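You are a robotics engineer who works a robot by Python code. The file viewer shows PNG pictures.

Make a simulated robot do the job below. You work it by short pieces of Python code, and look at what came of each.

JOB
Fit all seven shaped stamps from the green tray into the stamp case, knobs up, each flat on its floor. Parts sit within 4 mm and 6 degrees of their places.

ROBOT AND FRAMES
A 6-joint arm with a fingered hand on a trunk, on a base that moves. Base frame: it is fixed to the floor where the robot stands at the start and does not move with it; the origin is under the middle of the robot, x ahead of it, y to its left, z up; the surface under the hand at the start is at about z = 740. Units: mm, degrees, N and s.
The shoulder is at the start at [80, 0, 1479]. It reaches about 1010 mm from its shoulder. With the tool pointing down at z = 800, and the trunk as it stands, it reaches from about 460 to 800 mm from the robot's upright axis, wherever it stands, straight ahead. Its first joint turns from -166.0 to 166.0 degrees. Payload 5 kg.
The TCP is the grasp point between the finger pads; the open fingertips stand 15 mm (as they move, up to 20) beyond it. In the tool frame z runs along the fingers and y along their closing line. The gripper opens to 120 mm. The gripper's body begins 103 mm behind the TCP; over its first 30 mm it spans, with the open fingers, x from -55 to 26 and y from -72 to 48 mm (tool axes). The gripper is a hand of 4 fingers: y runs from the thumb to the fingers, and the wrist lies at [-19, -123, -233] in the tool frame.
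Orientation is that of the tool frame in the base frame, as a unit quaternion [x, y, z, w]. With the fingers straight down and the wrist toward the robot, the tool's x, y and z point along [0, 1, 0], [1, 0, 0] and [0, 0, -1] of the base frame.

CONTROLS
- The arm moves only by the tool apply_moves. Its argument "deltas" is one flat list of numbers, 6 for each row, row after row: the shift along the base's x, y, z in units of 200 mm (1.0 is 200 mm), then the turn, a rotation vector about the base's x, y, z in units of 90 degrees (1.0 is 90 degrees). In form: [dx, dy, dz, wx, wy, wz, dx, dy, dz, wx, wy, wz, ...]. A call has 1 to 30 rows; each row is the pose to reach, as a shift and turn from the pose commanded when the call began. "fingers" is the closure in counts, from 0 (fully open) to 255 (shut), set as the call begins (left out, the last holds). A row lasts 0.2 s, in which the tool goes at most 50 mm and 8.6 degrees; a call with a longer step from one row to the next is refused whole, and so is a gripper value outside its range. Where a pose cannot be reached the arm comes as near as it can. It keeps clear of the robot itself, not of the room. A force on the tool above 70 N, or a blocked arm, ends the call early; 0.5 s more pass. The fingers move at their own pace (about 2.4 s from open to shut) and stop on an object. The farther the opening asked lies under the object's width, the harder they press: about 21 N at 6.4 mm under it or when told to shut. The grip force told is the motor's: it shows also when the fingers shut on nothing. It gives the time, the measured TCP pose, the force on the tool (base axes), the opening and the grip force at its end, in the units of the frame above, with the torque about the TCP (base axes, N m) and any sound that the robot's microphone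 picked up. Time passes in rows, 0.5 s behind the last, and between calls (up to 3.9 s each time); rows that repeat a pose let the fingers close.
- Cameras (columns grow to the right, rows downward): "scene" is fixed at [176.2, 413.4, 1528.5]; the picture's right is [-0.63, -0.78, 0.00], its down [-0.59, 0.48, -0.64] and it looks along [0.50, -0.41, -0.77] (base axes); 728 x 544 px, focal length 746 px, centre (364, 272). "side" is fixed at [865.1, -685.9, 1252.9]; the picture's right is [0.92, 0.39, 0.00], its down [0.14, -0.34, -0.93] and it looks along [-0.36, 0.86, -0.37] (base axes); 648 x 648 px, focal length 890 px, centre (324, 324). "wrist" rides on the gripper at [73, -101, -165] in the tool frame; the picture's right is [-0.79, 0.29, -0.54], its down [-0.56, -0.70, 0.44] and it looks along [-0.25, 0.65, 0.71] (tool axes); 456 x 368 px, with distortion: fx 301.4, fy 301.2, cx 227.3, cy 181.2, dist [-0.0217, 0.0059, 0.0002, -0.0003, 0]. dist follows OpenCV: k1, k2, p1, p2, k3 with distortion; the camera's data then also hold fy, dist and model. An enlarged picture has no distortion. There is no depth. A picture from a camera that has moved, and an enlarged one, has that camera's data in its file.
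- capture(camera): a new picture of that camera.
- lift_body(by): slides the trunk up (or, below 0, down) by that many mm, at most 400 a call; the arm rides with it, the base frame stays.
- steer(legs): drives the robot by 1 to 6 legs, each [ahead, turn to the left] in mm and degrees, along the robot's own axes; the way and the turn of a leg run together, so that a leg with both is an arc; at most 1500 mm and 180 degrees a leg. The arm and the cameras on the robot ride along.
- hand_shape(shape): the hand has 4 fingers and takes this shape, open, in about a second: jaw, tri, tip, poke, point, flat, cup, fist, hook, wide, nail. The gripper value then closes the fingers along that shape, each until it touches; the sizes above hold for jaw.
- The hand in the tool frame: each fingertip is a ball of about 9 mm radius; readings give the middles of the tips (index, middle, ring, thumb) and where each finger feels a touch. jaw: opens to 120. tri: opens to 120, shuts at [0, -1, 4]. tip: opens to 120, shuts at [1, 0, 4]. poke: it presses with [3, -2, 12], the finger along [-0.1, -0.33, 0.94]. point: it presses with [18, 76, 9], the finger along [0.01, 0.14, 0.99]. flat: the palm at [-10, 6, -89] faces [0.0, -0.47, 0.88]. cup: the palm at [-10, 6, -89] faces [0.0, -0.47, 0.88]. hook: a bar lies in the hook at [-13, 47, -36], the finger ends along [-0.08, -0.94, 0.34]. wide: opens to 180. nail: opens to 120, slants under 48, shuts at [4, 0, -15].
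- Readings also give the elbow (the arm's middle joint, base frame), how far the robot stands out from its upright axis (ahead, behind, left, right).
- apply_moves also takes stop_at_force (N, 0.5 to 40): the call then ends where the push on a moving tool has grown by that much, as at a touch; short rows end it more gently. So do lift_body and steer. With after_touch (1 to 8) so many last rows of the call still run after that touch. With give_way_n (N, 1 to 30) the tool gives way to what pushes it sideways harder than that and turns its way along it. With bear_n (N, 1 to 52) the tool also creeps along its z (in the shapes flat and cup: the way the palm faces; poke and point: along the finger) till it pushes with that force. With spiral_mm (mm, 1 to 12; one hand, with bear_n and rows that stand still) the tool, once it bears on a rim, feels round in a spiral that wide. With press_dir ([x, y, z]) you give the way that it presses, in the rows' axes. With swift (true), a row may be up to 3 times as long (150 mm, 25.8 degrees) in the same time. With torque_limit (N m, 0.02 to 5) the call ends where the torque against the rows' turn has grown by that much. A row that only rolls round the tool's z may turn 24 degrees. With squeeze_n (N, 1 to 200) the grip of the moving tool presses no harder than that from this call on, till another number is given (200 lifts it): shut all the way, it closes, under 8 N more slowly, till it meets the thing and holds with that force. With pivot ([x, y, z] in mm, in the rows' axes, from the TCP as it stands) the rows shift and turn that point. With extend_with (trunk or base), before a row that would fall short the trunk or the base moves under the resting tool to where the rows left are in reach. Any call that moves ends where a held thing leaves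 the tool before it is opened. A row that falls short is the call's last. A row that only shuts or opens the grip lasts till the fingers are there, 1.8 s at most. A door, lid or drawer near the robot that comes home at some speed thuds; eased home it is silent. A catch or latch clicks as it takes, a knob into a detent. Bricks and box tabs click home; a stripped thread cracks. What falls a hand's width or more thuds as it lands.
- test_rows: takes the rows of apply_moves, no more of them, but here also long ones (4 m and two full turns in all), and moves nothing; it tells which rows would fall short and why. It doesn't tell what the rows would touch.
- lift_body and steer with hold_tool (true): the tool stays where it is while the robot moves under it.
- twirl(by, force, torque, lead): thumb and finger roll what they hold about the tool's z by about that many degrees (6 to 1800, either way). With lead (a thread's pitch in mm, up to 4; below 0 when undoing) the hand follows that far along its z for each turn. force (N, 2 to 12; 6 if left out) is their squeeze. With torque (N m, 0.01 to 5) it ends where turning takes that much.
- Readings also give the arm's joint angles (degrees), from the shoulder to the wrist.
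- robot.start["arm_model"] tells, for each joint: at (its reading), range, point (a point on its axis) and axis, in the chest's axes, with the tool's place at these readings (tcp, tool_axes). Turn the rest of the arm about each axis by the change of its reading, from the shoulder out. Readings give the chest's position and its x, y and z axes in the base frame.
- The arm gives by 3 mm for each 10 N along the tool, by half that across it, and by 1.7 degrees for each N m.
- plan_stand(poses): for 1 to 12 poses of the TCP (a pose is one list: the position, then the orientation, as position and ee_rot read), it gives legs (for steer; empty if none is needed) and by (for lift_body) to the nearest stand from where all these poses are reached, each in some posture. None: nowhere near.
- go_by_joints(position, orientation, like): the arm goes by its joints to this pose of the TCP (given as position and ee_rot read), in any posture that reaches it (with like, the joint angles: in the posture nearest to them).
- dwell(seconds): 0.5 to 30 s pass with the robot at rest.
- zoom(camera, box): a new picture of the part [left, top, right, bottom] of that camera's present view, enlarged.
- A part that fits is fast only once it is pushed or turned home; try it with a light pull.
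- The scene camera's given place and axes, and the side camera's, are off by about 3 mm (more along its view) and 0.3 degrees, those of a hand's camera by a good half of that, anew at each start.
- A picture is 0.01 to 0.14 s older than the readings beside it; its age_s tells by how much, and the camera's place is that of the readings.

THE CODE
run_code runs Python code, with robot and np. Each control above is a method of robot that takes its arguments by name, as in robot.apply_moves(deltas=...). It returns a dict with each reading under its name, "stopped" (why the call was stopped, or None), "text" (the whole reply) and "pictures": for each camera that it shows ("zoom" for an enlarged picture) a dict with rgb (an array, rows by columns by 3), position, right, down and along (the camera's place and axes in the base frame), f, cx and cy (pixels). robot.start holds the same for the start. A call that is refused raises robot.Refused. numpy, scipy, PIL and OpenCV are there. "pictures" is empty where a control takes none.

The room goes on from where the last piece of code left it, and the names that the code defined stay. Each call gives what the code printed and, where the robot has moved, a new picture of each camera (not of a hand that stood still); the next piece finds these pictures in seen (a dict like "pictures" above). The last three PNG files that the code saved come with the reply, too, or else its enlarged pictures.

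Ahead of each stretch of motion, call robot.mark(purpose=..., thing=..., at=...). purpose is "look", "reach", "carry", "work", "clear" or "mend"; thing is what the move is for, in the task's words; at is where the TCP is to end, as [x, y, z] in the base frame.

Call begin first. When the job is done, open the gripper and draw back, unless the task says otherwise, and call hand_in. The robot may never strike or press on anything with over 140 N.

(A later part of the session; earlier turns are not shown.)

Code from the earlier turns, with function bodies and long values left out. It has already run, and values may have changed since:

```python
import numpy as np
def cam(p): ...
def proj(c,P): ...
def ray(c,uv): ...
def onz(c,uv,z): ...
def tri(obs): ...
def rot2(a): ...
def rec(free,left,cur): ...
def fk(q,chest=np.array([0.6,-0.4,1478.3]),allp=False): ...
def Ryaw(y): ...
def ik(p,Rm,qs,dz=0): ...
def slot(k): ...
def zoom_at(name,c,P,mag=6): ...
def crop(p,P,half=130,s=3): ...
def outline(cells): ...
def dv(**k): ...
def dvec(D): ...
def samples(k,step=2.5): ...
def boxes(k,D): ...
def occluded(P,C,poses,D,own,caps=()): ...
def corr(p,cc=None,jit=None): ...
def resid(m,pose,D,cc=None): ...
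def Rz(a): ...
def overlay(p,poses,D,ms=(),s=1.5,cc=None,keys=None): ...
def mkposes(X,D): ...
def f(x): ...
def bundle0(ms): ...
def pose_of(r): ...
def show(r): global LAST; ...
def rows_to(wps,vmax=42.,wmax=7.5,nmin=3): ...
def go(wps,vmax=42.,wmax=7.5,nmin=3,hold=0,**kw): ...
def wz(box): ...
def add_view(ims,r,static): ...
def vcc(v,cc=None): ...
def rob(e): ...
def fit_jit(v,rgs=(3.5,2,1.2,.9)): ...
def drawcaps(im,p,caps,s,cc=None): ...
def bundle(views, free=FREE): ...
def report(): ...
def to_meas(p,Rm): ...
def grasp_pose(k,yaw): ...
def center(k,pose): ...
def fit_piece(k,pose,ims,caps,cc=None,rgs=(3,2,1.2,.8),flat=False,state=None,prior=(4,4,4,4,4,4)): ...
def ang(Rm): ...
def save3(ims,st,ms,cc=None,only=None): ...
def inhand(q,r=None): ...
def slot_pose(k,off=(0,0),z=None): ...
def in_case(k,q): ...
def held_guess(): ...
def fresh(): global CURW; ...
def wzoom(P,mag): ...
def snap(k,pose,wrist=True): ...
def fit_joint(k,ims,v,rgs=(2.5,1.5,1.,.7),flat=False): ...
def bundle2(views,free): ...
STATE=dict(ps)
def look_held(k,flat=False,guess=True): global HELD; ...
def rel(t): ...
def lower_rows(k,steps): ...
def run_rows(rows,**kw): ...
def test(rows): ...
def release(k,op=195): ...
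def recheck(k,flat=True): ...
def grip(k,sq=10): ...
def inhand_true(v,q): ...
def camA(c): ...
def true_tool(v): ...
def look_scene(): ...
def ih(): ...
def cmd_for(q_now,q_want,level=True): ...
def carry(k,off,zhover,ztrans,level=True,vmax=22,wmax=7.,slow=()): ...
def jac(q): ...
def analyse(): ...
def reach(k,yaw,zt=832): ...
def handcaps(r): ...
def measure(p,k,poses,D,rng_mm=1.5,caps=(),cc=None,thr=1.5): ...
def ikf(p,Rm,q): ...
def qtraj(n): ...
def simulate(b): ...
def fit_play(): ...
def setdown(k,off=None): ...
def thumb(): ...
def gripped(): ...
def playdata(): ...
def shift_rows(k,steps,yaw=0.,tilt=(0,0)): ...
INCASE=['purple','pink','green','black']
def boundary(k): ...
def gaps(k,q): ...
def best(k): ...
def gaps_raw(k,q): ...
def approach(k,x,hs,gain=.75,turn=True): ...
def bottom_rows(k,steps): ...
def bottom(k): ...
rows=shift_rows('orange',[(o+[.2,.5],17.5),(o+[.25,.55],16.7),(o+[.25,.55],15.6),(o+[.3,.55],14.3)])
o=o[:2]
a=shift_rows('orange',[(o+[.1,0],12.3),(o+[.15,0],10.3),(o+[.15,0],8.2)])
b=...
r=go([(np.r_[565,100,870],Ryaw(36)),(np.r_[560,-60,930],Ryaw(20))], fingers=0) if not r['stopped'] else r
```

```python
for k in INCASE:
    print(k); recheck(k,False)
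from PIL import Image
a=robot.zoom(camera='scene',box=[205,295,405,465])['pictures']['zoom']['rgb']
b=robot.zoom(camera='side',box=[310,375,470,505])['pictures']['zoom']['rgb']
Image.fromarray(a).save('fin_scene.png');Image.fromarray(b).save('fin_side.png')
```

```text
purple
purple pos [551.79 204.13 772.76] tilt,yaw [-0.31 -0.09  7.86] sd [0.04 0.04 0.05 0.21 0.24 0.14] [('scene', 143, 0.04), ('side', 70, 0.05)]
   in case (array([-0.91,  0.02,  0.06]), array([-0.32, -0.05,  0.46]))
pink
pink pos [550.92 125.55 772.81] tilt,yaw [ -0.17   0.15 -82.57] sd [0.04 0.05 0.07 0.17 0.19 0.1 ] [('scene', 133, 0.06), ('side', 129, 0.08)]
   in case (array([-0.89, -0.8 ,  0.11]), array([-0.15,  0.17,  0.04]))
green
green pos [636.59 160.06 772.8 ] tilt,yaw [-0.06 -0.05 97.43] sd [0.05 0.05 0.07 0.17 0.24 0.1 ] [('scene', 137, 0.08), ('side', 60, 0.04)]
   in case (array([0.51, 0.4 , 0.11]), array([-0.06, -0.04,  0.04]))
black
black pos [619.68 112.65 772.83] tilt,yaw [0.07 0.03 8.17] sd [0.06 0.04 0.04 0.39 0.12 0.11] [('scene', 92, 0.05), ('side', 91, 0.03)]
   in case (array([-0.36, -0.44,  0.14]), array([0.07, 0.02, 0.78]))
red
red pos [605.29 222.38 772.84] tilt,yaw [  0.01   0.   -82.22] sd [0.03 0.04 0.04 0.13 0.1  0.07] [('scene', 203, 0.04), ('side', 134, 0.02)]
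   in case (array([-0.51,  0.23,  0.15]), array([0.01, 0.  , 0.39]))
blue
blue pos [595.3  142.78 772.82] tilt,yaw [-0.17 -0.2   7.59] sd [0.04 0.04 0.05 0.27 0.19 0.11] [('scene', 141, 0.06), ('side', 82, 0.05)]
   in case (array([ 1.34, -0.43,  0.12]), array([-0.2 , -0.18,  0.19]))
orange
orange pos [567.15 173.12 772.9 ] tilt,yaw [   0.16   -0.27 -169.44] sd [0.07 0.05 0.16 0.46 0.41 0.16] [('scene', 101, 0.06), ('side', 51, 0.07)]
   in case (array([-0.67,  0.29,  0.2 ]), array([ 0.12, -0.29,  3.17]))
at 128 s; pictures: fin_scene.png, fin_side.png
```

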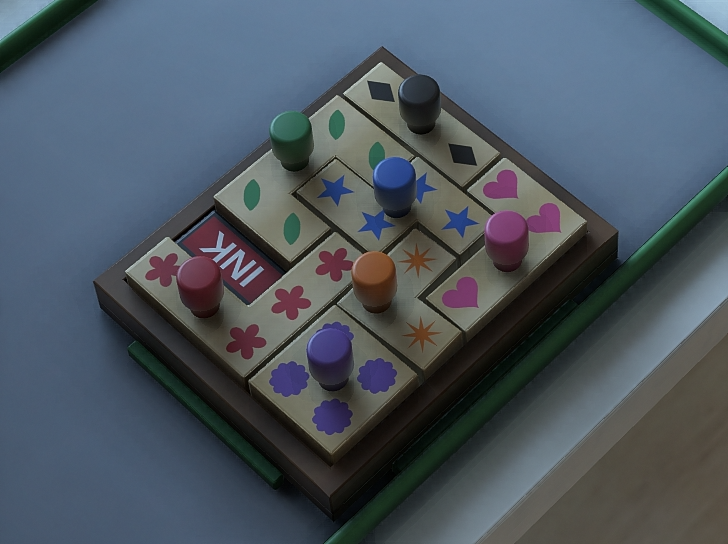

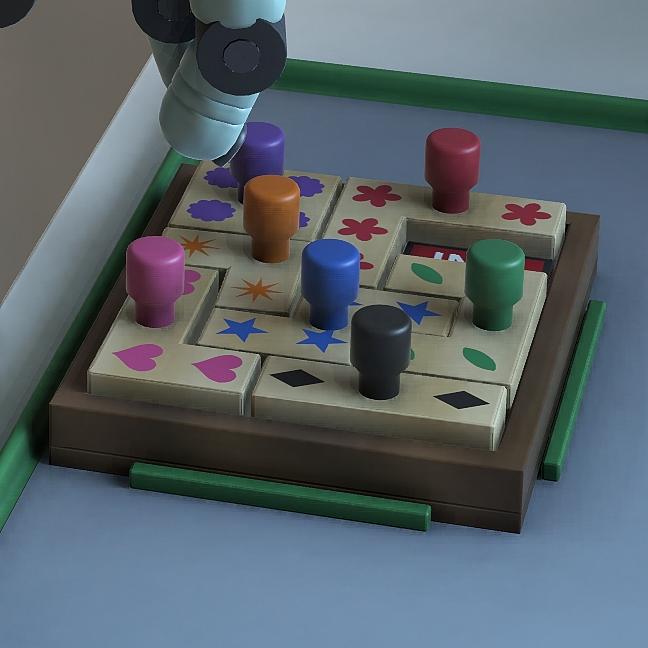

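Request:
hand_in()

```text
Handed in.
```

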